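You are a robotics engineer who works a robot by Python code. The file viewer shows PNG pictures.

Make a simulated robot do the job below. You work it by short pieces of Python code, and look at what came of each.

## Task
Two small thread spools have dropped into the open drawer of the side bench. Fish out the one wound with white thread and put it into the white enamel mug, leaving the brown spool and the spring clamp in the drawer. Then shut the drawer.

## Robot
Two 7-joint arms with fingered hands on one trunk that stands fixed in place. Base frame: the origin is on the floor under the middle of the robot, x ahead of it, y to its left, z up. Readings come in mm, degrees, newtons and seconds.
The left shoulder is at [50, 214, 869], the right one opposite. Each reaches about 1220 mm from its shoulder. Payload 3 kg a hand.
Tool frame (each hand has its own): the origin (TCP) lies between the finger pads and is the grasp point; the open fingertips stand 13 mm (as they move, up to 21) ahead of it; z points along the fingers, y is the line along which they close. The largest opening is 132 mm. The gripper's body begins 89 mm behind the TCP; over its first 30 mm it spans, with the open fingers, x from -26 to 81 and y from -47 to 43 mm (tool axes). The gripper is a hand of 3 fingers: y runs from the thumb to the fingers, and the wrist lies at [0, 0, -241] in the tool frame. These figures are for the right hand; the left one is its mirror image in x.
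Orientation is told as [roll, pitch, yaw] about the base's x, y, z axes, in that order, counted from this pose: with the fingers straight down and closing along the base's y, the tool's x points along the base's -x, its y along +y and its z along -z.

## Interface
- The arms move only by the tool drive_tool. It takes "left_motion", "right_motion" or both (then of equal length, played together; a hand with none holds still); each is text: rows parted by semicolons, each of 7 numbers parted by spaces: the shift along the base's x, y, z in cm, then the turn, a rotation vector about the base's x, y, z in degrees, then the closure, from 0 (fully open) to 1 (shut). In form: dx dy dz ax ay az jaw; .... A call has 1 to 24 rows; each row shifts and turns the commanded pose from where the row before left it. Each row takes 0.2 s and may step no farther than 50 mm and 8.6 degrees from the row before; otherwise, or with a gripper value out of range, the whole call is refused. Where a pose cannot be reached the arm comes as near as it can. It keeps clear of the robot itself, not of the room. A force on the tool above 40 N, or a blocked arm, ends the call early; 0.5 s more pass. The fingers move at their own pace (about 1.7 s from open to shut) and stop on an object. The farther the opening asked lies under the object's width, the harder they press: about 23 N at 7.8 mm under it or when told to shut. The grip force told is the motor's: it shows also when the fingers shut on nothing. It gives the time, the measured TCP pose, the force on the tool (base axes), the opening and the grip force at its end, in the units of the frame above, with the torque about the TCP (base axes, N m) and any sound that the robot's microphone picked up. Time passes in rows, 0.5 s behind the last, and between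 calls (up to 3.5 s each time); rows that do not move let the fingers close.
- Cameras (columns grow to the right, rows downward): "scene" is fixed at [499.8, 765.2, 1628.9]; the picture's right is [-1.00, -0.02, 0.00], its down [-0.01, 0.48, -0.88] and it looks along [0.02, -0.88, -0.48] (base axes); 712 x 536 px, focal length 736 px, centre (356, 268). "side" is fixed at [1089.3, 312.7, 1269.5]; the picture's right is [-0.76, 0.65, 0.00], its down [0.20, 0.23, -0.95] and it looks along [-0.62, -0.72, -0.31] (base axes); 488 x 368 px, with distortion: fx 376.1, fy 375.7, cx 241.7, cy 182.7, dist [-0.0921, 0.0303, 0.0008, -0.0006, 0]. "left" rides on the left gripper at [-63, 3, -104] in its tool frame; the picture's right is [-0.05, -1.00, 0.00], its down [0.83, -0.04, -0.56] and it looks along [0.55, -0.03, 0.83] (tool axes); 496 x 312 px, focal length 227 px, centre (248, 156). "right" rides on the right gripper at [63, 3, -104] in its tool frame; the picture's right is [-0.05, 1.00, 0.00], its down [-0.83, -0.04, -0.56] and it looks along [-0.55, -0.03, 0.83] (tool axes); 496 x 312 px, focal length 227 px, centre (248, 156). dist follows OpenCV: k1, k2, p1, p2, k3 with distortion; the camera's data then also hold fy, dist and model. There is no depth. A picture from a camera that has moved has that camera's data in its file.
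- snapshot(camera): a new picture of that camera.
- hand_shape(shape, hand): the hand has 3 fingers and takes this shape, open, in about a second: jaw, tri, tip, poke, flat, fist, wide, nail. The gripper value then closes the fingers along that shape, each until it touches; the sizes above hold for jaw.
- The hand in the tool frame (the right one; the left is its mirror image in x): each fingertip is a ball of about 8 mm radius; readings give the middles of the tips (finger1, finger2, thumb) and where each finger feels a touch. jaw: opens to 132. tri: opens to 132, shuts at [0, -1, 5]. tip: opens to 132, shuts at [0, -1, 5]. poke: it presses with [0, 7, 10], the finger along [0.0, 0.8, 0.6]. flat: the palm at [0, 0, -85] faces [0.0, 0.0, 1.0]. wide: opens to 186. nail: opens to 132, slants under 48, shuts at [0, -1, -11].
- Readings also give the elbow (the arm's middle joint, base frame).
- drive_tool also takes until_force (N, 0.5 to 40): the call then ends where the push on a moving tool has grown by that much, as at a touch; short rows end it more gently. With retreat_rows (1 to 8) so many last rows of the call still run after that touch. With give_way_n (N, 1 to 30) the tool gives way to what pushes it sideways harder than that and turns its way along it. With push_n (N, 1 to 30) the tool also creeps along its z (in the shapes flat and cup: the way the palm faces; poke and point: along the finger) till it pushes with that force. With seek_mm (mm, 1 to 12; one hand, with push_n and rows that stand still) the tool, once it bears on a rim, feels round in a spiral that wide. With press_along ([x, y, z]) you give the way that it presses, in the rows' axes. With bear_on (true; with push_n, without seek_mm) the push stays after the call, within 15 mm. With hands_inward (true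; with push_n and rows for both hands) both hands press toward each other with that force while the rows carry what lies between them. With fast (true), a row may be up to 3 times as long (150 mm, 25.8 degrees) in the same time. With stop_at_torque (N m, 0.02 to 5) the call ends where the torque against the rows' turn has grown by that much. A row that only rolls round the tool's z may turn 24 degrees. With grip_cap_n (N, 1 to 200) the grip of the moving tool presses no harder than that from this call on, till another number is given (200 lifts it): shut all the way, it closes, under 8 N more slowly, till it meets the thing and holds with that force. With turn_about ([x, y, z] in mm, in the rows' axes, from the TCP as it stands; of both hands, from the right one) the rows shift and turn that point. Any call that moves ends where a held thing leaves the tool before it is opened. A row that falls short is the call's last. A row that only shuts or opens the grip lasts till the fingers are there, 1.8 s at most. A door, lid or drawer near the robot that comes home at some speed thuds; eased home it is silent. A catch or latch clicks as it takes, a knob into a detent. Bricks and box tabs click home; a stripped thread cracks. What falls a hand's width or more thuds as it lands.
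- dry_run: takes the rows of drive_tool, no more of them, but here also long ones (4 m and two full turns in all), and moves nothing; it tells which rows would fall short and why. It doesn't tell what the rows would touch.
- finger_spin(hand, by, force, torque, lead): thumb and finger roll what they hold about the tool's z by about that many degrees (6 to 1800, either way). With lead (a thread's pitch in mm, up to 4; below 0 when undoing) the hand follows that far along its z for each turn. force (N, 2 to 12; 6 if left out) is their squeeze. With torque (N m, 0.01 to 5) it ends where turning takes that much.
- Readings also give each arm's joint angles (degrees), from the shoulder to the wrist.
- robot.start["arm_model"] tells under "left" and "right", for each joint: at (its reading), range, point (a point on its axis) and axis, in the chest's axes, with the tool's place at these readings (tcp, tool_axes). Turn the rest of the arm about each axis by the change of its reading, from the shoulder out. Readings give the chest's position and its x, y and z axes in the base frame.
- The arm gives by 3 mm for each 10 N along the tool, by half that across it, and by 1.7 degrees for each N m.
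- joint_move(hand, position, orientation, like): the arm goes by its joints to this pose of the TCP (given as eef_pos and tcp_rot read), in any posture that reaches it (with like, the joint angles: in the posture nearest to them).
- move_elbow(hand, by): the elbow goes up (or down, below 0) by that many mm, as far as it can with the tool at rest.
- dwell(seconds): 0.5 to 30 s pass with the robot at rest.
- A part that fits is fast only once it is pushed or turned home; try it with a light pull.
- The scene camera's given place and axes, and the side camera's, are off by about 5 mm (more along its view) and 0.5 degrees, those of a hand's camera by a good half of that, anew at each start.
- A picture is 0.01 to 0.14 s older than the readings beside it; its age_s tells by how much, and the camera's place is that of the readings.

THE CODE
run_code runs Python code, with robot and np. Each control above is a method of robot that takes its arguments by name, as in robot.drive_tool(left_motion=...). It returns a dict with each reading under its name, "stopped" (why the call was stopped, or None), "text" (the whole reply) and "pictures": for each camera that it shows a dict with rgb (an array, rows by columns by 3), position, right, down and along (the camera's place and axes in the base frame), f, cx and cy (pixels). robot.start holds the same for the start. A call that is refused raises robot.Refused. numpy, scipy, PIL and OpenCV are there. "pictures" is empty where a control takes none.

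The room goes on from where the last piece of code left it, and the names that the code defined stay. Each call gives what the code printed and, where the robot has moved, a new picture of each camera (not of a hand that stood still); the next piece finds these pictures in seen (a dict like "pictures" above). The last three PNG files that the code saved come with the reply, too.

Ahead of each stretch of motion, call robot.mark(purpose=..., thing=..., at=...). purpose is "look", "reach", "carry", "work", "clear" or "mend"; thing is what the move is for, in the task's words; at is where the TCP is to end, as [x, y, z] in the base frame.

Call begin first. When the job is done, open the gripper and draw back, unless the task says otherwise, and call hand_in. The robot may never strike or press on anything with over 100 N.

Request:
begin()

```text
The code runs in /workdir/runs/start0.
time_s: 0.0
left_eef_pos: [434.5, -43.1, 1177.7]
left_tcp_rot: [0.0, 0.0, -24.6]
left_ft_force: [-0.3, -0.7, 0.3]
left_torque: [-0.01, 0.04, 0.02]
left_gripper_width: 132.0
left_finger_force: 0.0
left_shape: jaw
left_fingertips: [[-11.7, 74.1, 5.1], [12.0, 74.6, 4.9], [-0.3, -75.8, 4.3]]
left_joint angles: [-38.9, 3.5, 3.0, 17.0, -6.0, 33.8, 102.0]
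left_elbow: [230.4, 108.3, 1486.0]
right_eef_pos: [416.8, -472.8, 1163.1]
right_tcp_rot: [0.1, 0.1, -24.8]
right_ft_force: [0.1, 0.7, -1.3]
right_torque: [0.0, 0.0, 0.0]
right_gripper_width: 132.2
right_finger_force: 0.0
right_shape: jaw
right_fingertips: [[12.2, 73.4, 4.8], [-11.9, 74.0, 6.1], [0.3, -75.4, 3.6]]
right_joint angles: [34.8, 2.7, 0.3, 18.7, -0.7, 32.4, -100.3]
right_elbow: [212.4, -330.7, 1482.8]
chest position: [0.0, 0.1, 954.3]
chest axes: [[1.0, 0.0, 0.0], [0.0, 1.0, 0.0], [0.0, 0.0, 1.0]]
at 0 s; pictures: scene, right, left, side
```

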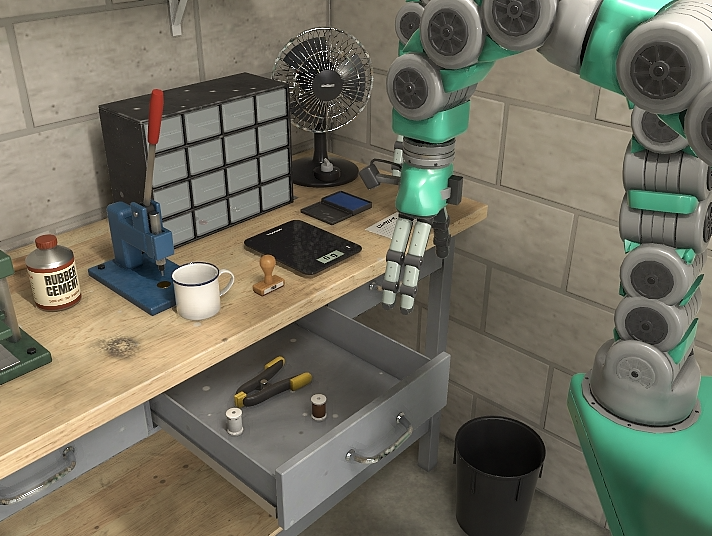

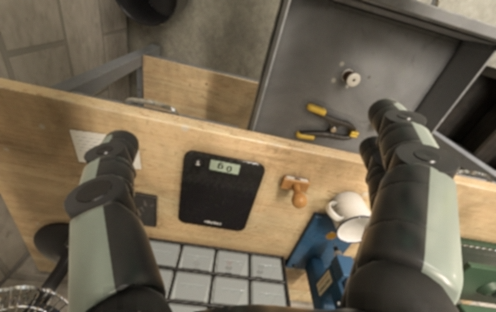

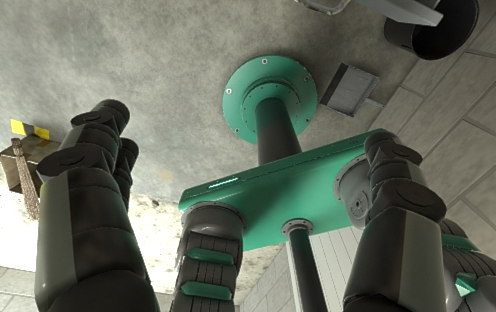

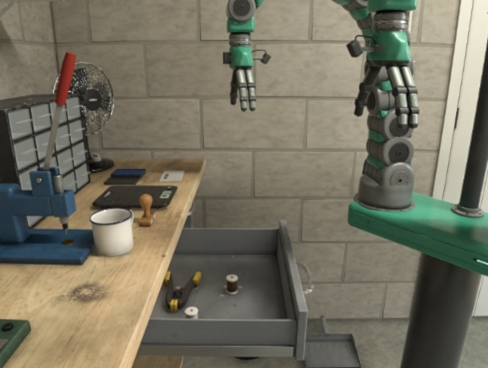

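```python
from PIL import Image
import cv2, json
S=robot.start
print(S.keys())
P=S['pictures']
for k,v in P.items():
    print(k,{a:(b if a!='rgb' else b.shape) for a,b in v.items()})
print(S['arm_model'])
def crop(p,box,s,name):
    im=Image.fromarray(p['rgb']).crop(box)
    im=im.resize((im.width*s,im.height*s),Image.BICUBIC); im.save(name)
crop(P['scene'],(140,240,460,536),4,'a.png')
crop(P['side'],(70,180,330,368),5,'b.png')
crop(P['right'],(230,0,496,260),4,'c.png')
```

```text
dict_keys(['stopped', 'text', 'time_s', 'left_eef_pos', 'left_tcp_rot', 'left_ft_force', 'left_torque', 'left_gripper_width', 'left_finger_force', 'left_shape', 'left_fingertips', 'left_joint angles', 'left_elbow', 'right_eef_pos', 'right_tcp_rot', 'right_ft_force', 'right_torque', 'right_gripper_width', 'right_finger_force', 'right_shape', 'right_fingertips', 'right_joint angles', 'right_elbow', 'chest position', 'chest axes', 'pictures', 'arm_model'])
scene {'position': array([ 499.8,  765.2, 1628.9]), 'right': array([-0.9998, -0.0178,  0.    ]), 'down': array([-0.0086,  0.4828, -0.8757]), 'along': array([ 0.0156, -0.8756, -0.4828]), 'f': 736.3, 'cx': 356.0, 'cy': 268.0, 'age_s': 0.037, 'rgb': (536, 712, 3)}
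right {'position': array([ 360.5, -443.6, 1267.3]), 'right': array([4.630e-01, 8.863e-01, 8.000e-04]), 'down': array([ 0.7372, -0.3856,  0.5549]), 'along': array([ 0.4921, -0.2564, -0.8319]), 'f': 226.6, 'cx': 248.0, 'cy': 156.0, 'age_s': 0.033, 'rgb': (312, 496, 3)}
left {'position': array([ 490.9,  -67. , 1283.9]), 'right': array([-0.3708, -0.9287,  0.0011]), 'down': array([-0.7725,  0.3091,  0.5546]), 'along': array([-0.5154,  0.2048, -0.8321]), 'f': 226.6, 'cx': 248.0, 'cy': 156.0, 'age_s': 0.019, 'rgb': (312, 496, 3)}
side {'position': array([1089.3,  312.7, 1269.5]), 'right': array([-0.7573,  0.653 ,  0.    ]), 'down': array([ 0.2027,  0.235 , -0.9506]), 'along': array([-0.6208, -0.72  , -0.3103]), 'f': 376.1, 'cx': 241.7, 'cy': 182.7, 'fy': 375.7, 'dist': array([-0.0921,  0.0303,  0.0008, -0.0006,  0.    ]), 'model': 'radial', 'age_s': 0.046, 'rgb': (368, 488, 3)}
{'left': {'at': [-38.89, 3.53, 2.99, 16.97, -5.99, 33.81, 101.95], 'range': [[-141.0, 141.0], [-24.0, 37.0], [-36.0, 36.0], [-17.0, 37.0], [-164.0, 164.0], [-39.0, 39.0], [-172.0, 172.0]], 'point': [[50.0, 213.8, -85.0], [60.9, 205.0, 150.8], [85.0, 190.6, 299.6], [233.0, 105.9, 530.1], [292.6, 61.6, 545.1], [434.2, -43.5, 466.3], [434.2, -43.5, 406.3]], 'axis': [[0.0, 0.0, 1.0], [1.8835, 2.3351, 0.0], [-1.5302, 1.2343, 0.3672], [2.4382, 3.1445, -0.4094], [-0.7869, 0.5843, -0.1983], [1.7885, 2.4086, -0.0001], [-0.0001, 0.0001, 1.0]], 'slides': [False, False, False, False, False, False, False], 'tcp': [434.2, -43.6, 225.0], 'tool_axes': [[-0.9089, 0.417, -0.0001], [0.417, 0.9089, 0.0], [0.0001, -0.0001, -1.0]]}, 'right': {'at': [34.84, 2.72, 0.33, 18.68, -0.66, 32.37, -100.33], 'range': [[-141.0, 141.0], [-24.0, 37.0], [-36.0, 36.0], [-17.0, 37.0], [-164.0, 164.0], [-39.0, 39.0], [-172.0, 172.0]], 'point':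 [[50.0, -213.7, -85.0], [58.8, -219.9, 151.1], [76.2, -232.5, 301.1], [211.8, -330.4, 529.7], [273.3, -373.6, 539.1], [415.9, -473.4, 450.9], [415.9, -473.4, 390.9]], 'axis': [[0.0, 0.0, -1.0], [1.7137, 2.4624, 0.0], [1.625, -1.1309, -0.2834], [2.2902, 3.2791, 0.0461], [0.8127, -0.5694, 0.1239], [1.7213, 2.4571, 0.0001], [0.0, 0.0, -1.0]], 'slides': [False, False, False, False, False, False, False], 'tcp': [415.9, -473.4, 209.6], 'tool_axes': [[-0.9086, 0.4176, 0.0], [0.4176, 0.9086, 0.0], [0.0, 0.0, -1.0]]}}
at 0 s; pictures: a.png, b.png, c.png
```

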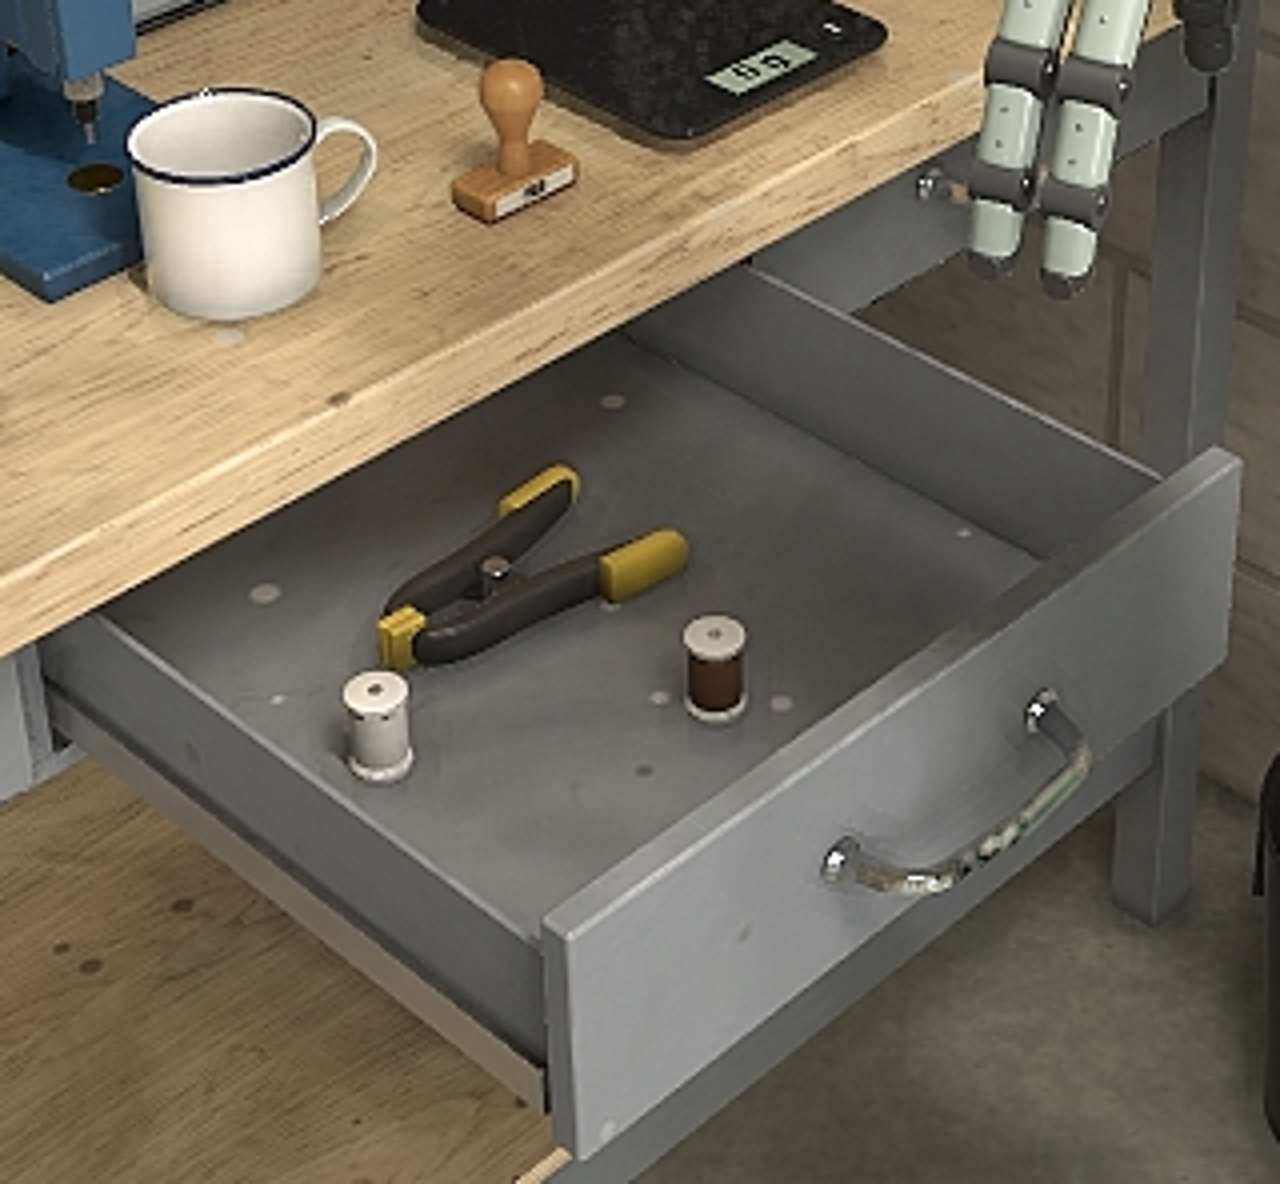

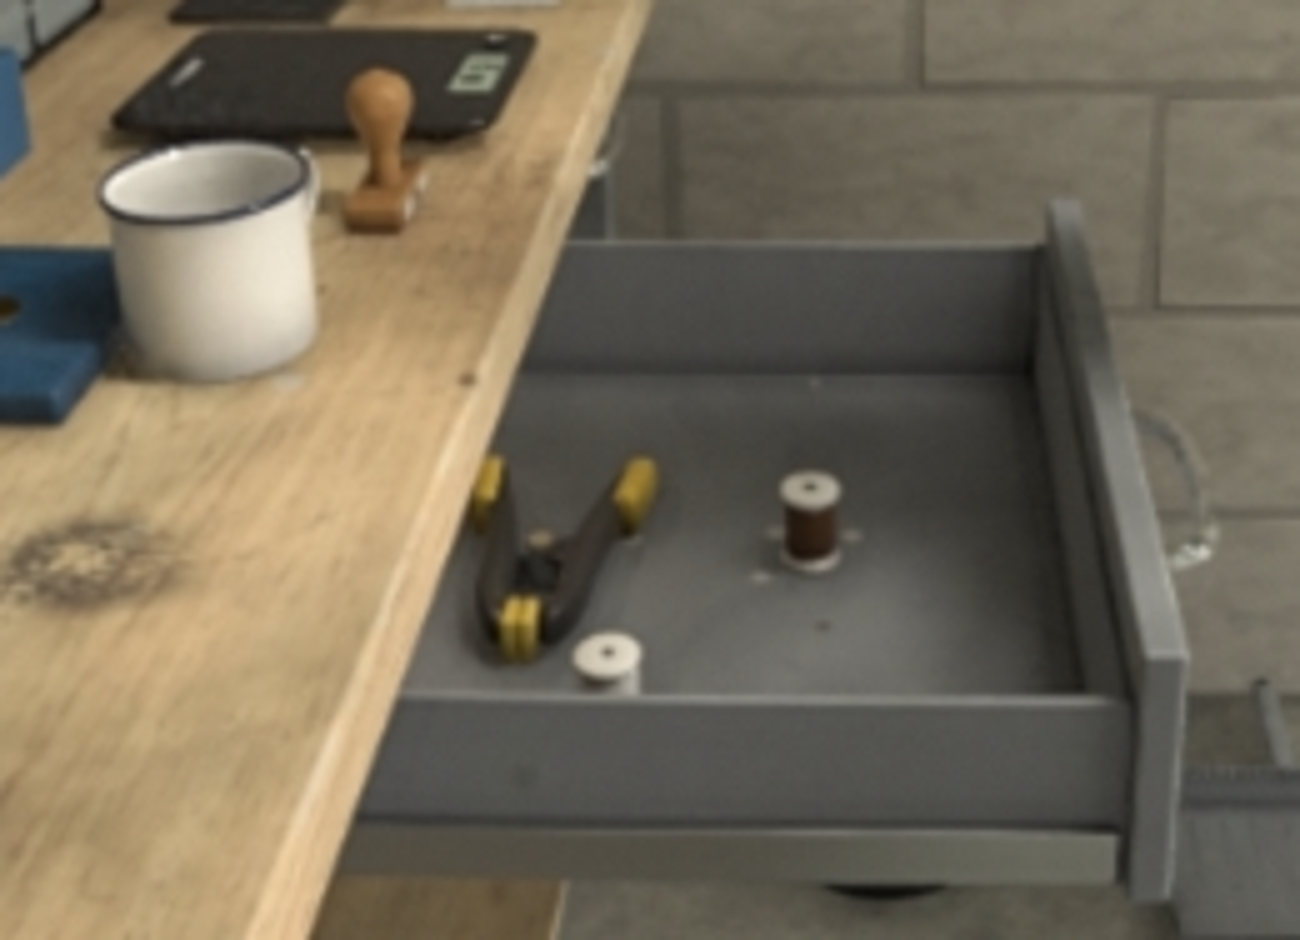

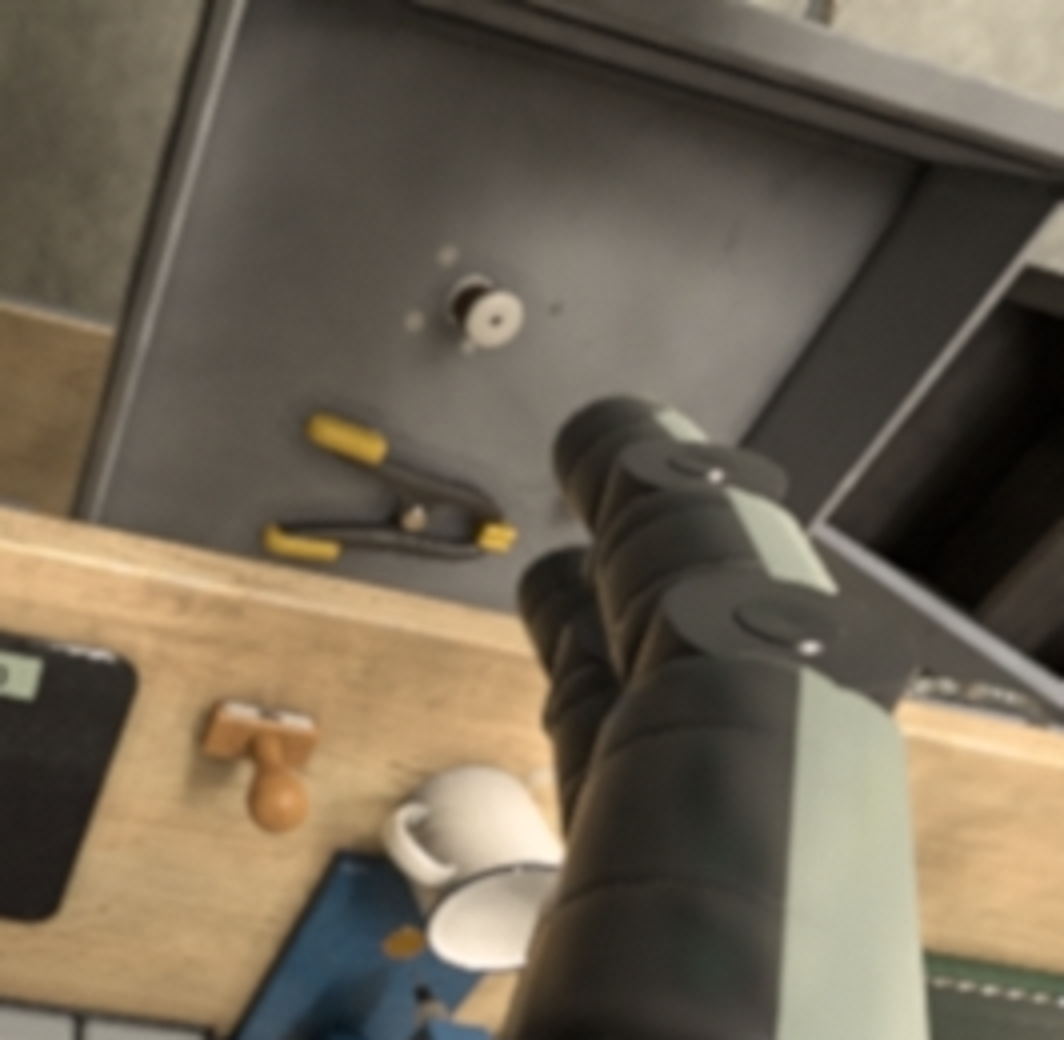

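```python
def ray(p,u,v):
    f=p['f'];fy=p.get('fy',f)
    x=(u-p['cx'])/f;y=(v-p['cy'])/fy
    if 'dist' in p:
        x,y=cv2.undistortPoints(np.array([[[x,y]]],float),np.eye(3),np.array(p['dist'],float))[0,0]
    d=np.array(p['along'])+x*np.array(p['right'])+y*np.array(p['down'])
    return np.array(p['position'],float),d/np.linalg.norm(d)
def proj(p,X):
    d=np.array(X,float)-p['position']
    x,y,z=d@p['right'],d@p['down'],d@p['along']
    x/=z;y/=z
    if 'dist' in p:
        k1,k2,p1,p2,k3=p['dist'];r2=x*x+y*y
        q=1+k1*r2+k2*r2*r2+k3*r2**3
        x,y=x*q+2*p1*x*y+p2*(r2+2*x*x),y*q+p1*(r2+2*y*y)+2*p2*x*y
    return np.array([p['cx']+p['f']*x,p['cy']+p.get('fy',p['f'])*y])
def tri(*rs):
    A=np.zeros((3,3));b=np.zeros(3)
    for o,d in rs:
        M=np.eye(3)-np.outer(d,d);A+=M;b+=M@o
    X=np.linalg.solve(A,b)
    return X.round(1),[round(float(np.linalg.norm(np.cross(X-o,d))),1) for o,d in rs]
def atz(r,z):
    o,d=r;return (o+d*(z-o[2])/d[2]).round(1)
A=lambda x,y:ray(P['scene'],140+x/4,240+y/4)
B=lambda x,y:ray(P['side'],70+x/5,180+y/5)
C=lambda x,y:ray(P['right'],230+x/4,y/4)
print('white top',tri(A(375,689),B(608,653)))
print('brown top',tri(A(714,634),B(810,487)),tri(A(714,634),B(810,487),C(496,319)))
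print('clamp pivot',tri(A(495,567),B(542,539)),tri(A(495,567),B(542,539),C(415,518)))
print('clamp tip',tri(A(402,617),B(520,605)),tri(A(402,617),B(520,605),C(498,538)))
print('floor spot',tri(A(644,770),B(823,626)),tri(A(644,770),B(823,626),C(556,308)))
print('floor spot2',tri(A(964,533),B(814,383)))
print('floor spot3',tri(A(781,704),B(852,536),C(448,256)))
print('mug rim',tri(A(221,136),B(205,182)))
print('stamp top',tri(A(511,90),B(380,102),C(279,802)))
print('bench knot',tri(A(340,400),B(468,379)))
print('bench spot',tri(A(229,337),B(286,382)))
print('front near outer top',tri(A(570,936),B(1186,657)))
print('front near inner top',tri(A(545,917),B(1144,657)))
print('front far outer top',tri(A(1241,461),B(1078,202)))
print('front far inner top',tri(A(1214,448),B(1050,202)))
print('front near outer bottom',tri(A(580,1160),B(1171,900)))
```

```text
white top (array([ 736.4, -258.4,  768.4]), [0.3, 0.3])
brown top (array([ 587.8, -304.3,  765.8]), [1.3, 1.3]) (array([ 587.8, -302.8,  766.7]), [1.0, 1.8, 1.1])
clamp pivot (array([ 698.6, -373.3,  749.2]), [1.0, 1.0]) (array([ 698. , -372.6,  749.1]), [0.7, 1.7, 1.6])
clamp tip (array([ 736.7, -330.3,  752.4]), [1.0, 1.0]) (array([ 735.8, -329.8,  751.9]), [0.9, 1.9, 2.2])
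floor spot (array([ 617.7, -258.9,  724.1]), [1.3, 1.3]) (array([ 617.2, -258.1,  724.3]), [1.1, 1.8, 1.3])
floor spot2 (array([ 470.6, -443.6,  720.8]), [1.9, 1.9])
floor spot3 (array([ 558.3, -306.3,  723.7]), [1.7, 1.8, 0.4])
mug rim (array([ 821.2, -427.9,  954.2]), [1.0, 1.0])
stamp top (array([ 698. , -503.9,  938.7]), [2.3, 2.1, 1.3])
bench knot (array([ 754.9, -327.9,  876.5]), [0.5, 0.5])
bench spot (array([ 815.2, -377.2,  876.4]), [0.3, 0.3])
front near outer top (array([623.3, -43.3, 833.1]), [0.5, 0.5])
front near inner top (array([633.9, -54.2, 832.1]), [0.7, 0.7])
front far outer top (array([ 345.1, -355.8,  829.8]), [1.7, 1.7])
front far inner top (array([ 356.6, -366.9,  829.3]), [1.9, 1.9])
front near outer bottom (array([624.3, -40. , 720. ]), [1.5, 1.5])
at 0 s; pictures: none, as the robot has not moved
```

```python
t=np.array([623.3-345.1,-43.3+355.8,0]);t/=np.linalg.norm(t);n=np.array([t[1],-t[0],0]);print(t,n,np.degrees(np.arctan2(n[1],n[0])))
def dn(X): X=np.array(X);return np.array([X@n,X@t,X[2]]).round(1)
for nm,X in dict(white=[736.4,-258.4,768],brown=[587.8,-303,767],tip=[736,-330,752],mug=[821.2,-427.9,954],fo=[623.3,-43.3,833],fi=[633.9,-54.2,832],ffo=[345.1,-355.8,830],stamp=[698,-504,939]).items(): print(nm,dn(X))
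print('bench edge top')
for q in [(0,590),(340,412),(960,95)]: print(dn(atz(A(*q),876.4)))
for q in [(245,938),(450,440),(625,30)]: print(dn(atz(B(*q),876.4)))
print('near wall top')
for z in [800,805,810,815]:
    print(z,[dn(atz(A(*q),z)) for q in [(100,613),(535,940)]],[dn(atz(B(*q),z)) for q in [(410,698),(1115,700)]])
print('far wall top')
for z in [800,805,810,815]:
    print(z,[dn(atz(A(*q),z)) for q in [(752,266),(1160,481)]],[dn(atz(B(*q),z)) for q in [(570,243),(1040,246)]])
print('mug edges',[atz(A(*q),954) for q in [(126,143),(317,130),(225,90),(215,184)]])
print('spool edges',[atz(A(*q),768) for q in [(343,690),(409,688)]], atz(A(381,764),724))
print('handle',dn(tri(A(925,885),B(1195,552))[0]))
crop(P['scene'],(70,70,300,330),5,'a.png')
crop(P['side'],(0,40,180,290),5,'b.png')
crop(P['scene'],(205,385,265,445),16,'c.png')
```

```text
[0.66492739 0.74690801 0.        ] [ 0.74690801 -0.66492739  0.        ] -41.67675481876829
white [721.8 296.7 768. ]
brown [640.5 164.5 767. ]
tip [769.2 242.9 752. ]
mug [897.9 226.4 954. ]
fo [494.3 382.1 833. ]
fi [509.5 381.  832. ]
ffo [494.3 -36.3 830. ]
stamp [856.5  87.7 939. ]
bench edge top
[775.2 437.8 876.4]
[773.9 263.5 876.4]
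[ 765.2 -148.   876.4]
[778.6 566.5 876.4]
[779.1 305.4 876.4]
[ 777.5 -209.   876.4]
near wall top
800 [array([820.7, 369.4, 800. ]), array([528.4, 371.6, 800. ])] [array([786.8, 368. , 800. ]), array([517. , 363.9, 800. ])]
805 [array([815. , 372.6, 805. ]), array([524.4, 374.8, 805. ])] [array([784.9, 374.3, 805. ]), array([517.9, 370.2, 805. ])]
810 [array([809.2, 375.9, 810. ]), array([520.5, 378. , 810. ])] [array([783. , 380.6, 810. ]), array([518.9, 376.5, 810. ])]
815 [array([803.4, 379. , 815. ]), array([516.4, 381.3, 815. ])] [array([781.1, 386.9, 815. ]), array([519.8, 382.8, 815. ])]
far wall top
800 [array([812.7, -35.9, 800. ]), array([534.5, -29.7, 800. ])] [array([790.9, -43.3, 800. ]), array([515.4, -43.9, 800. ])]
805 [array([807.1, -30.2, 805. ]), array([530.5, -24. , 805. ])] [array([788.9, -32.7, 805. ]), array([516.5, -33.2, 805. ])]
810 [array([801.3, -24.5, 810. ]), array([526.5, -18.4, 810. ])] [array([786.9, -22. , 810. ]), array([517.4, -22.5, 810. ])]
815 [array([795.6, -18.9, 815. ]), array([522.4, -12.8, 815. ])] [array([784.9, -11.4, 815. ]), array([518.4, -11.8, 815. ])]
mug edges [array([ 864.7, -422.8,  954. ]), array([ 778. , -436.7,  954. ]), array([ 829.4, -475.2,  954. ]), array([ 815.3, -385.8,  954. ])]
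spool edges [array([ 750.7, -257.5,  768. ]), array([ 721.4, -259.4,  768. ])] [ 737.4 -258.9  724. ]
handle [461.9 219.2 766.9]
at 0 s; pictures: a.png, b.png, c.png
```

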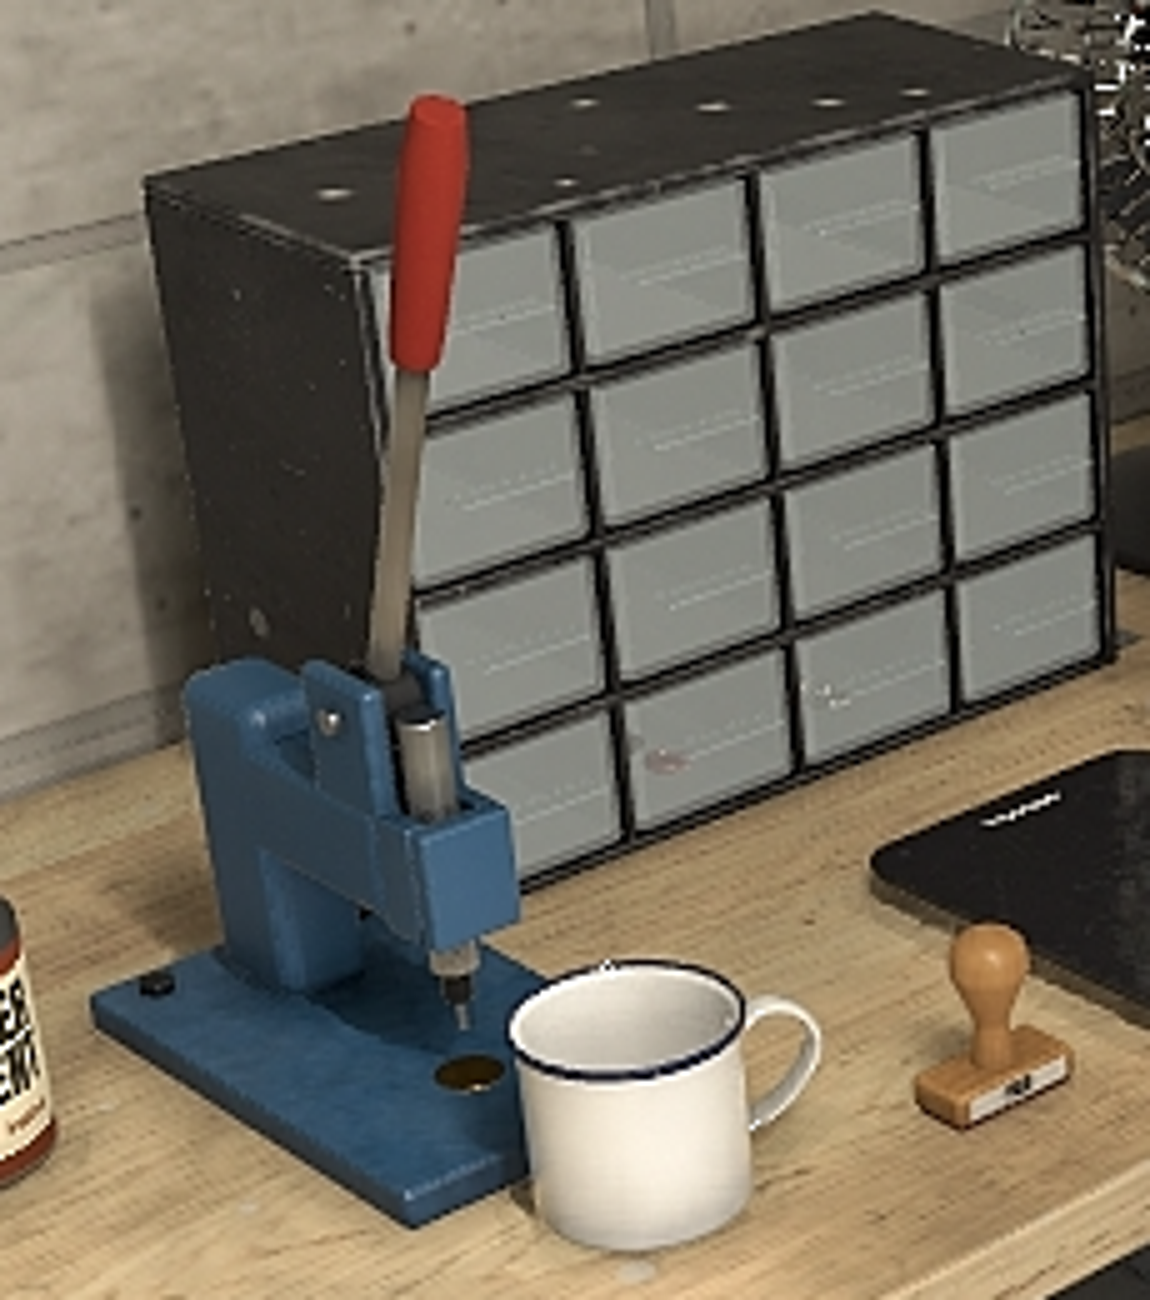

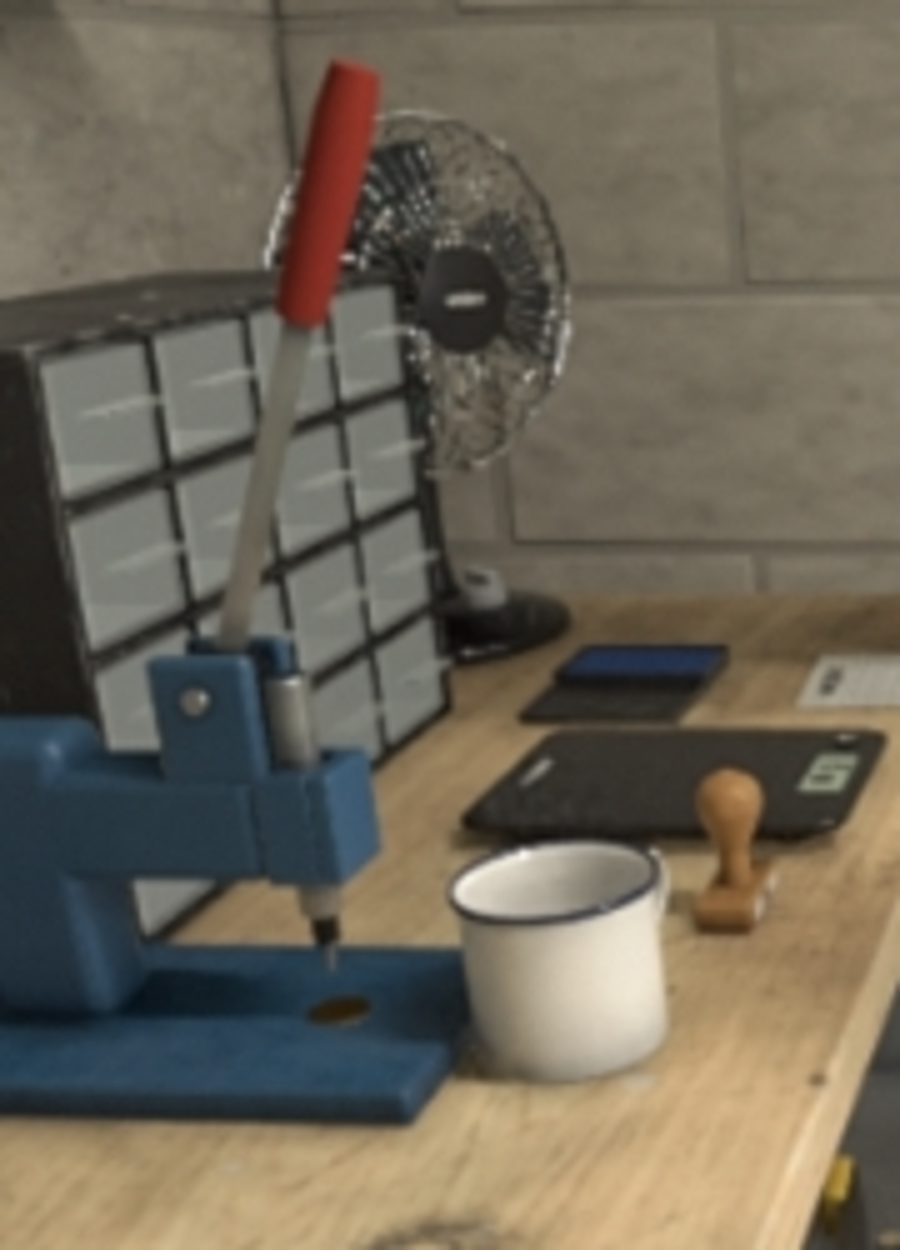

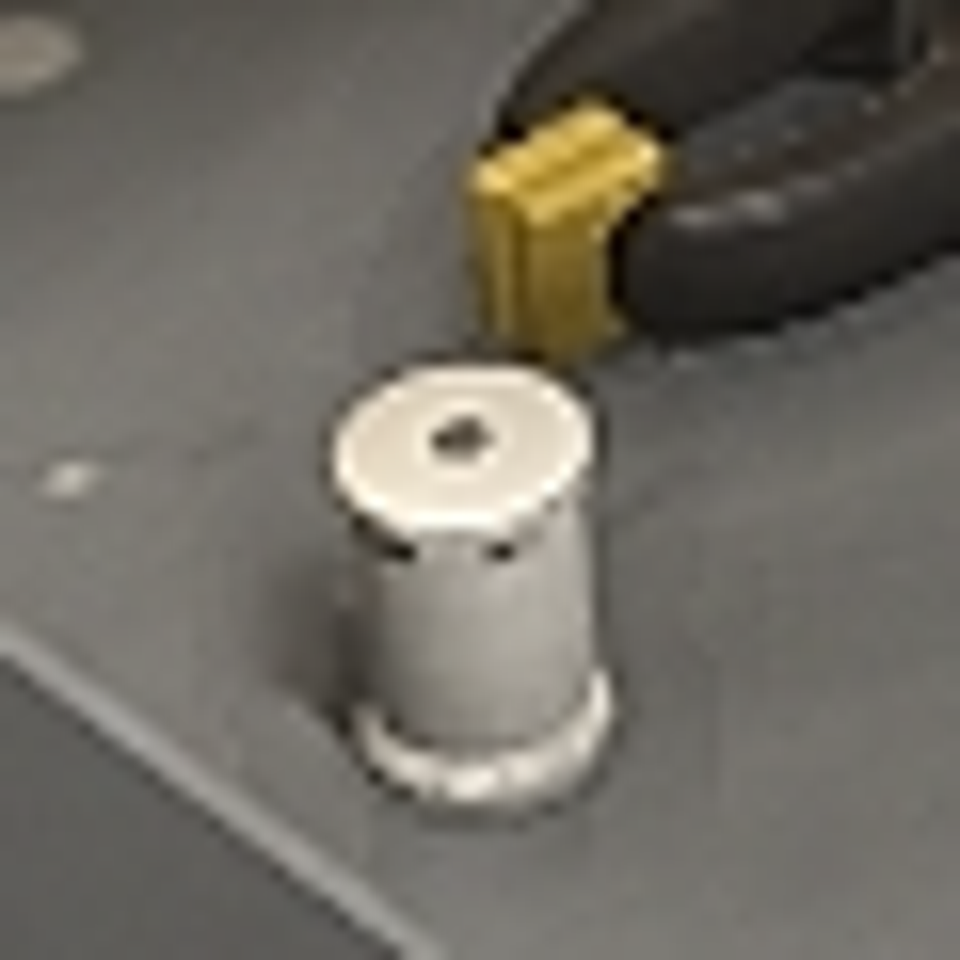

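```python
A2=lambda x,y:ray(P['scene'],70+x/5,70+y/5)
B2=lambda x,y:ray(P['side'],0+x/5,40+y/5)
for nm,a,b in [('lever top',(438,103),(356,68)),('lever grip bottom',(414,365),(302,320)),('head near top',(425,838),(333,775)),('head far top',(509,808),(368,752)),('head near bot',(437,950),(337,882)),('base corner',(412,1195),(408,1092)),('ram top',(421,720),(287,678))]:
    X,e=tri(A2(*a),B2(*b));print(nm,X,dn(X),e)
crop(P['scene'],(340,90,490,330),5,'a.png')
crop(P['side'],(210,0,440,140),6,'b.png')
crop(P['scene'],(0,380,200,536),6,'c.png')
from scipy.spatial.transform import Rotation as Rot
def rows_txt(rows): return '; '.join(' '.join(f'{v:.3f}' for v in r) for r in rows)
p0=np.array(S['right_eef_pos'])
W=np.array([736.4,-258.4,0]);M=np.array([821.2,-427.9,0])
wps=[W+[0,0,900],W+[0,0,755],W+[0,0,1010],M+[0,0,1010],M+[0,0,920]]
rows=[];q=p0
for i,w in enumerate(wps):
    rows.append(list((w-q)/10)+[0,0,-16.9 if i==0 else 0,0.5]);q=w
r=robot.dry_run(right_motion=rows_txt(rows));print(r['text'])
```

```text
lever top [ 854.4 -457.7 1289.8] [ 942.5  226.3 1289.8] [2.5, 2.5]
lever grip bottom [ 880.6 -473.6 1193.8] [ 972.6  231.8 1193.8] [0.6, 0.6]
head near top [ 897.1 -460.3 1012.6] [ 976.1  252.7 1012.6] [1.6, 1.6]
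head far top [ 873.4 -492.4 1009.1] [ 979.8  213.  1009.1] [2.1, 2.1]
head near bot [ 900.5 -465.1  963.5] [981.8 251.4 963.5] [0.7, 0.7]
base corner [ 902.5 -399.9  893.6] [940.  301.4 893.6] [1.1, 1.1]
ram top [ 901.8 -490.5 1047.7] [ 999.7  233.3 1047.7] [1.1, 1.1]
right hand would fall short: row 4, 5 (row 4: joint 6 at its end (1 is at the shoulder); short by 82.0 mm and 0.0 degrees; no clear posture reaches the last pose from here; it does with the tool turned by [11.0, -10.0, 0.0] degrees about the base axes)
right fingertips at the last pose, as now bent (base frame): [[860.0, -365.0, 915.0], [878.0, -381.0, 915.0], [770.0, -485.0, 916.0]]
at 0 s; pictures: scene, side, a.png, b.png, c.png
```

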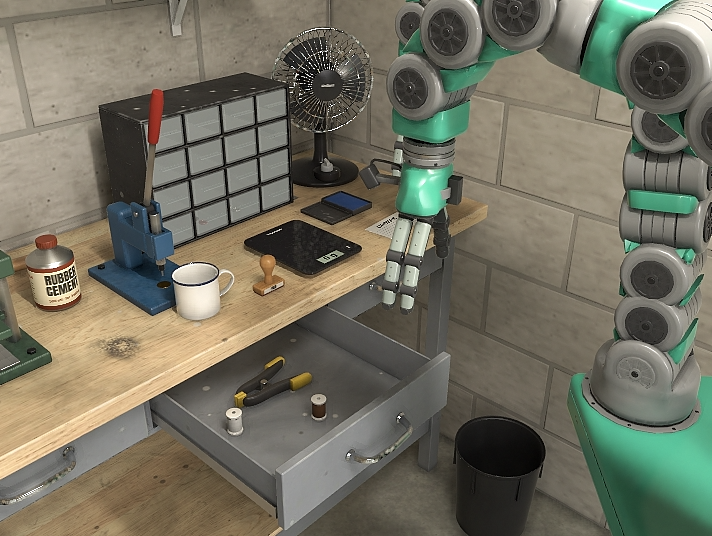

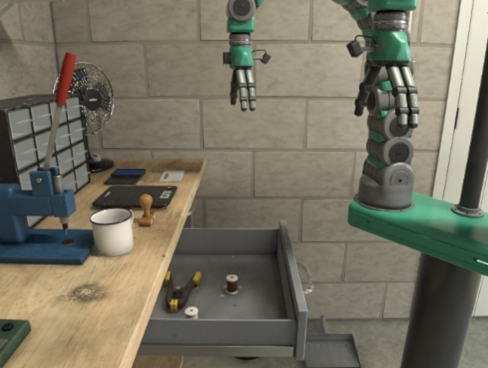

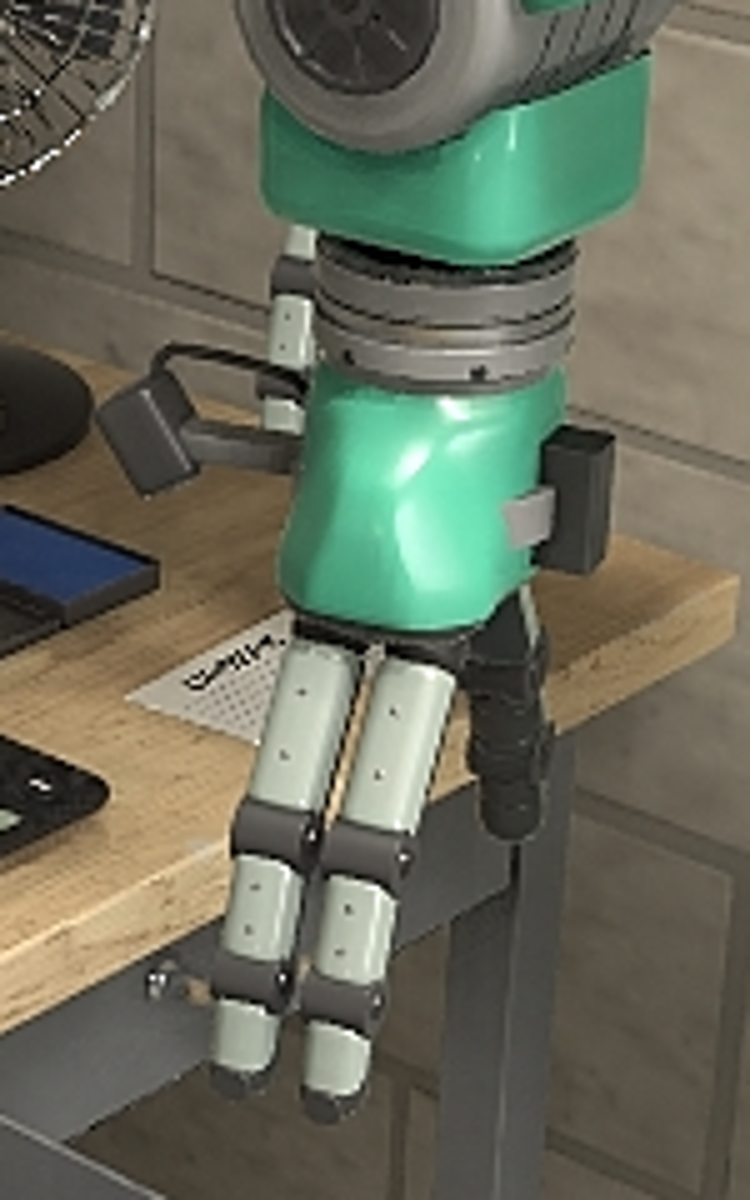

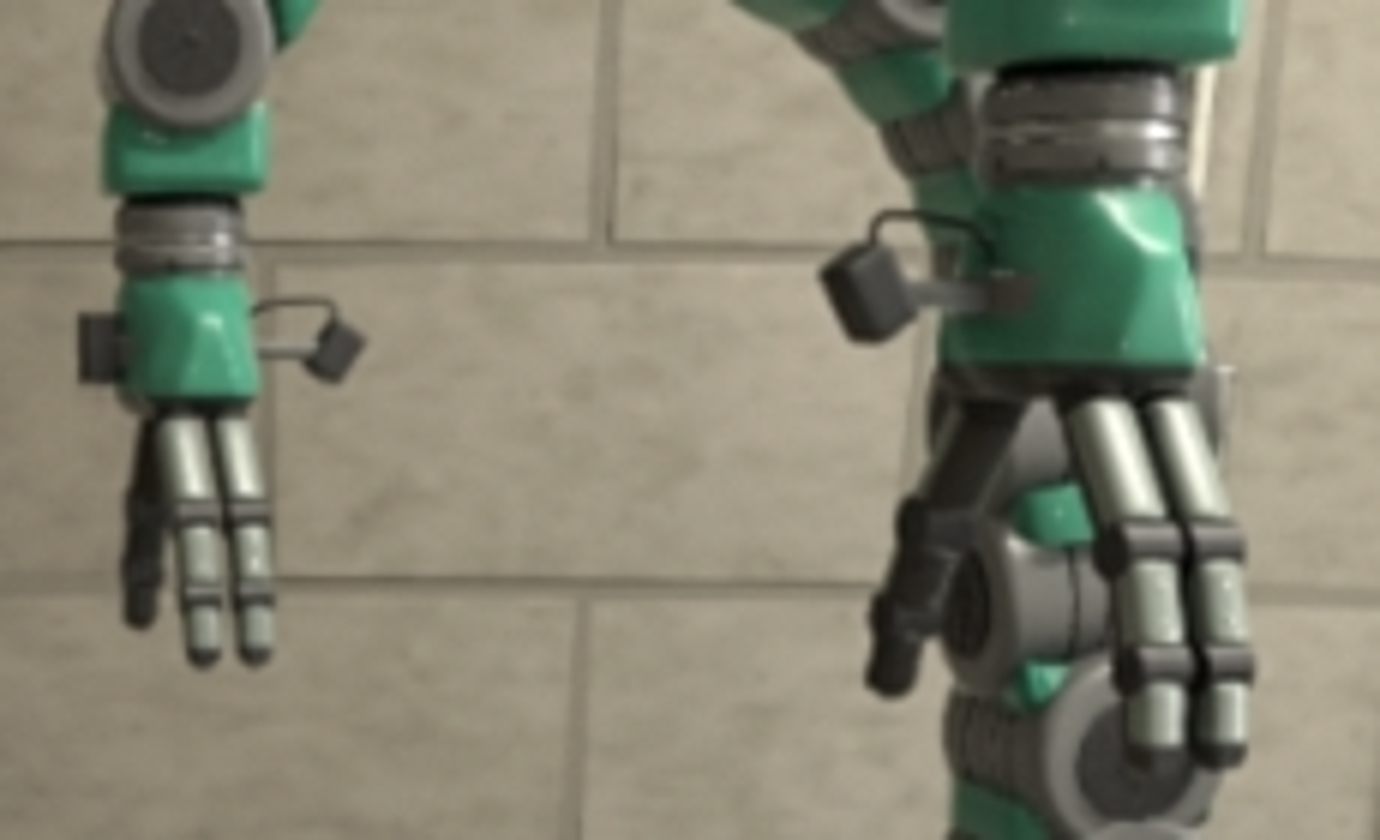

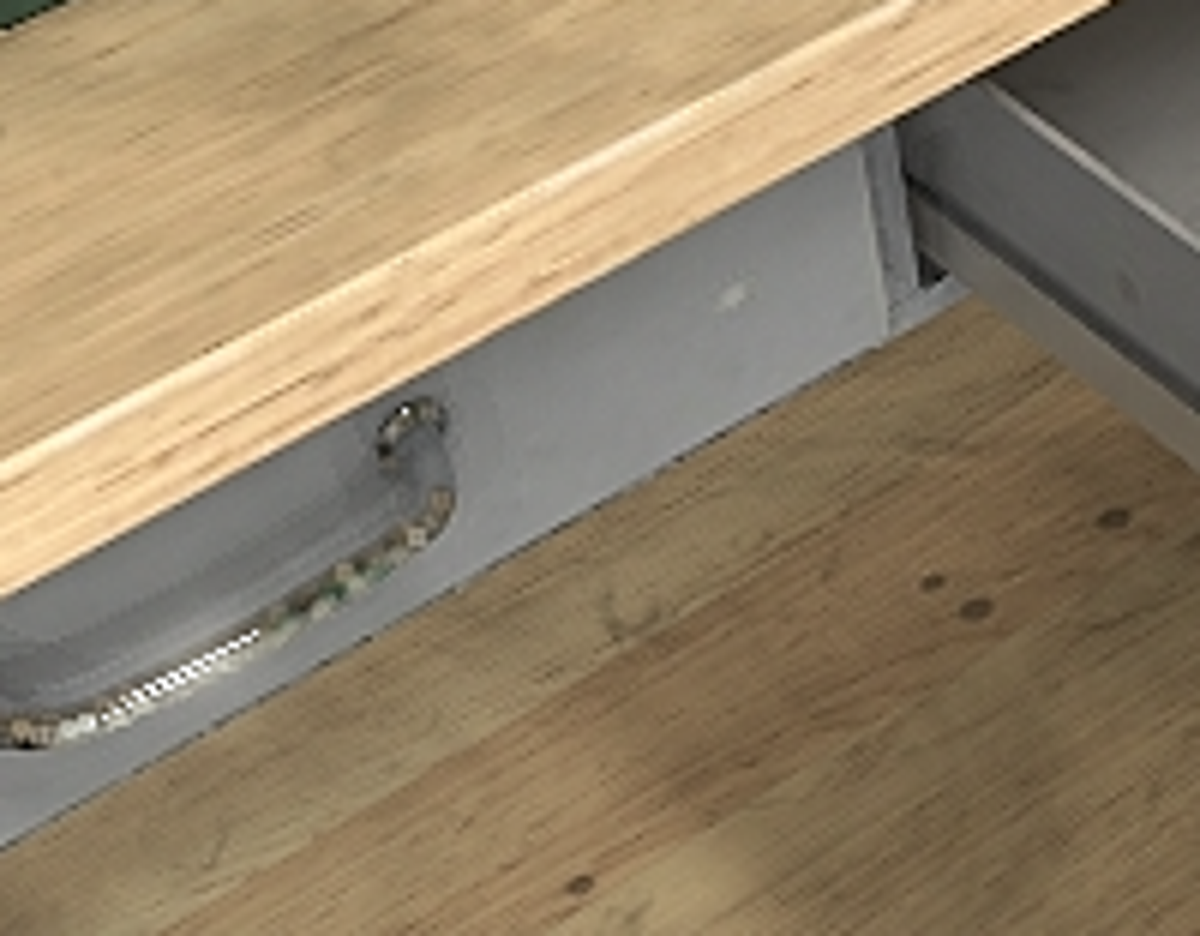

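```python
def Rtool(rpy): return Rot.from_euler('xyz',rpy,degrees=True)
R0=Rtool(S['right_tcp_rot'])
def Rgoal(tilt,yaw=-41.7):
    Rz=Rot.from_euler('z',yaw,degrees=True)
    return Rz*Rot.from_euler('y',-tilt,degrees=True)
print(Rgoal(15).apply([0,0,-1]), Rgoal(15).as_euler('xyz',degrees=True))
for tilt in [6,9,12,15,18]:
    wps=[W+[0,0,900],W+[0,0,755],W+[0,0,1000],M+[0,0,1005],M+[0,0,915]]
    rows=[];q=p0
    rv=(Rgoal(tilt)*R0.inv()).as_rotvec(degrees=True)
    for i,w in enumerate(wps):
        rows.append(list((w-q)/10)+(list(rv) if i==0 else [0,0,0])+[0.5]);q=w
    r=robot.dry_run(right_motion=rows_txt(rows));print(tilt,r['text'])
```

```text
[ 0.19324418 -0.17217429 -0.96592583] [ 3.18055468e-15 -1.50000000e+01 -4.17000000e+01]
6 right hand would fall short: row 4 (row 4: joint 6 at its end (1 is at the shoulder); short by 22.0 mm and 0.0 degrees; another posture of the arm reaches the last pose)
right fingertips at the last pose, as now bent (base frame): [[861.0, -366.0, 909.0], [879.0, -381.0, 911.0], [771.0, -485.0, 911.0]]
9 every row is in reach
right fingertips at the last pose, as now bent (base frame): [[861.0, -366.0, 908.0], [879.0, -382.0, 912.0], [771.0, -485.0, 911.0]]
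12 every row is in reach
right fingertips at the last pose, as now bent (base frame): [[861.0, -366.0, 908.0], [879.0, -382.0, 913.0], [771.0, -485.0, 911.0]]
15 every row is in reach
right fingertips at the last pose, as now bent (base frame): [[862.0, -366.0, 907.0], [879.0, -382.0, 913.0], [771.0, -485.0, 912.0]]
18 every row is in reach
right fingertips at the last pose, as now bent (base frame): [[862.0, -367.0, 907.0], [879.0, -382.0, 914.0], [771.0, -485.0, 912.0]]
at 0 s; pictures: scene, side
```

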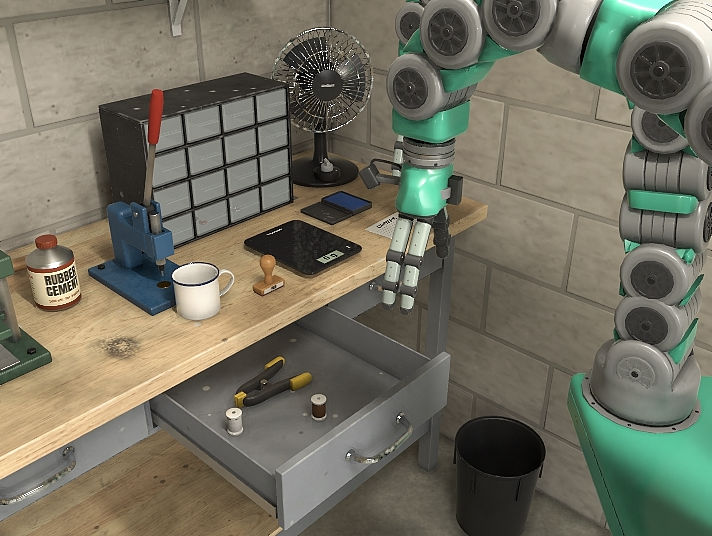

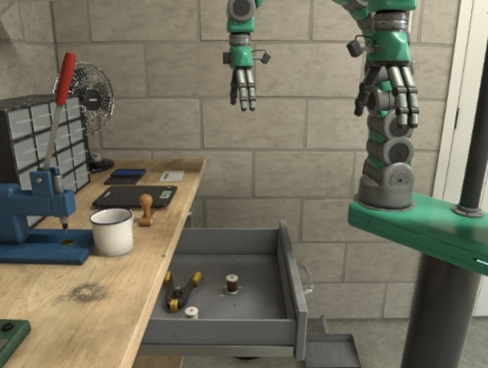

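```python
ez=np.array([0,0,1.])
def bn(a,b,z): return a*n+b*t+z*ez
cur=dict(p=p0.copy(),R=R0,j=0.0)
def plan(ctrl,R1=None,j1=None,N=None,vmax=42,jspan=(0,1),rspan=(0,1),ease=True):
    """Bezier from the commanded pose through control points; eased by arc length"""
    pts=np.array([cur['p']]+[np.array(c,float) for c in ctrl])
    from math import comb
    u=np.linspace(0,1,400);k=len(pts)-1
    C_=sum(comb(k,i)*((1-u)**(k-i)*u**i)[:,None]*pts[i] for i in range(k+1))
    s=np.r_[0,np.cumsum(np.linalg.norm(np.diff(C_,axis=0),axis=1))];L=s[-1]
    R1=cur['R'] if R1 is None else R1;j1=cur['j'] if j1 is None else j1
    rv=(R1*cur['R'].inv()).as_rotvec(degrees=True)
    if N is None: N=max(2,int(np.ceil(1.5*L/vmax)),int(np.ceil(1.5*np.linalg.norm(rv)/8/(rspan[1]-rspan[0]))))
    rows=[];q=pts[0];a0=0;path=[]
    sm=lambda x:(lambda y:3*y*y-2*y**3)(min(1,max(0,x)))
    for i in range(1,N+1):
        x=i/N;e=sm(x) if ease else x
        w=np.array([np.interp(e*L,s,C_[:,c]) for c in range(3)]) if L>0 else q
        a=sm((x-rspan[0])/(rspan[1]-rspan[0]))
        jj=cur['j']+(j1-cur['j'])*min(1,max(0,(x-jspan[0])/(jspan[1]-jspan[0])))
        rows.append(list((w-q)/10)+list(rv*(a-a0))+[jj]);q=w;a0=a;path.append(w)
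    return rows,dict(p=q,R=R1,j=j1),np.array(path)
def show(r):
    print({k:r[k] for k in r if k.startswith('right') or k in('stopped','time_s')}); print('bench frame',dn(r['right_eef_pos']))
    print([l for l in r['text'].split('\n') if not l.startswith(('left','right_','chest'))])
def go(rows,end,**kw):
    r=robot.drive_tool(right_motion=rows_txt(rows),**kw)
    cur.update(end)
    if r['stopped']: cur['p']=np.array(r['right_eef_pos'],float)
    show(r);return r
RG=Rgoal(12);zt=RG.apply([0,0,-1])
G=W+[0,0,762]
pre=G-zt*75
rows,end,path=plan([pre-zt*150,pre],RG,0.56,vmax=46,jspan=(0.1,0.8),rspan=(0,0.85))
print(len(rows));print([tuple(dn(x)) for x in path])
print(robot.dry_run(right_motion=rows_txt(rows))['text'])
robot.mark(purpose='reach',thing='spool wound with white thread',at=[float(x) for x in G.round(0)])
r=go(rows,end)
```

```text
18
[(np.float64(626.2), np.float64(-71.8), np.float64(1161.1)), (np.float64(627.8), np.float64(-60.0), np.float64(1155.3)), (np.float64(630.3), np.float64(-41.6), np.float64(1146.1)), (np.float64(633.6), np.float64(-17.5), np.float64(1133.7)), (np.float64(637.7), np.float64(11.0), np.float64(1118.6)), (np.float64(642.4), np.float64(43.0), np.float64(1100.8)), (np.float64(647.7), np.float64(77.3), np.float64(1080.7)), (np.float64(653.5), np.float64(112.8), np.float64(1058.4)), (np.float64(659.6), np.float64(148.2), np.float64(1034.2)), (np.float64(666.1), np.float64(182.4), np.float64(1008.4)), (np.float64(672.8), np.float64(214.0), np.float64(981.2)), (np.float64(679.6), np.float64(241.8), np.float64(953.0)), (np.float64(686.3), np.float64(264.4), np.float64(924.7)), (np.float64(692.6), np.float64(280.8), np.float64(897.3)), (np.float64(698.2), np.float64(290.8), np.float64(872.6)), (np.float64(702.5), np.float64(295.4), np.float64(852.8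)), (np.float64(705.3), np.float64(296.6), np.float64(839.9)), (np.float64(706.2), np.float64(296.7), np.float64(835.4))]
every row is in reach
right fingertips at the last pose, as now bent (base frame): [[765.0, -186.0, 828.0], [782.0, -202.0, 833.0], [675.0, -305.0, 832.0]]
{'stopped': None, 'time_s': 4.0, 'right_eef_pos': [723.8, -248.5, 836.6], 'right_tcp_rot': [0.1, -12.0, -41.6], 'right_ft_force': [-0.3, -0.1, -1.3], 'right_torque': [0.04, -0.01, -0.02], 'right_gripper_width': 57.6, 'right_finger_force': 0.0, 'right_shape': 'jaw', 'right_fingertips': [[12.4, 37.0, 5.4], [-11.7, 37.2, 4.9], [-0.3, -37.7, 4.5]], 'right_joint angles': [18.9, 14.4, -17.9, 18.1, 20.5, 17.3, -51.1], 'right_elbow': [476.9, -180.7, 1260.9], "right joints allow a turn about the tool's z of": [220.0, -130.0]}
bench frame [705.8 295.7 836.6]
['time_s: 4.0', "right joints allow a turn about the tool's z of: [220.0, -130.0]"]
at 4 s; pictures: scene, right, side
```

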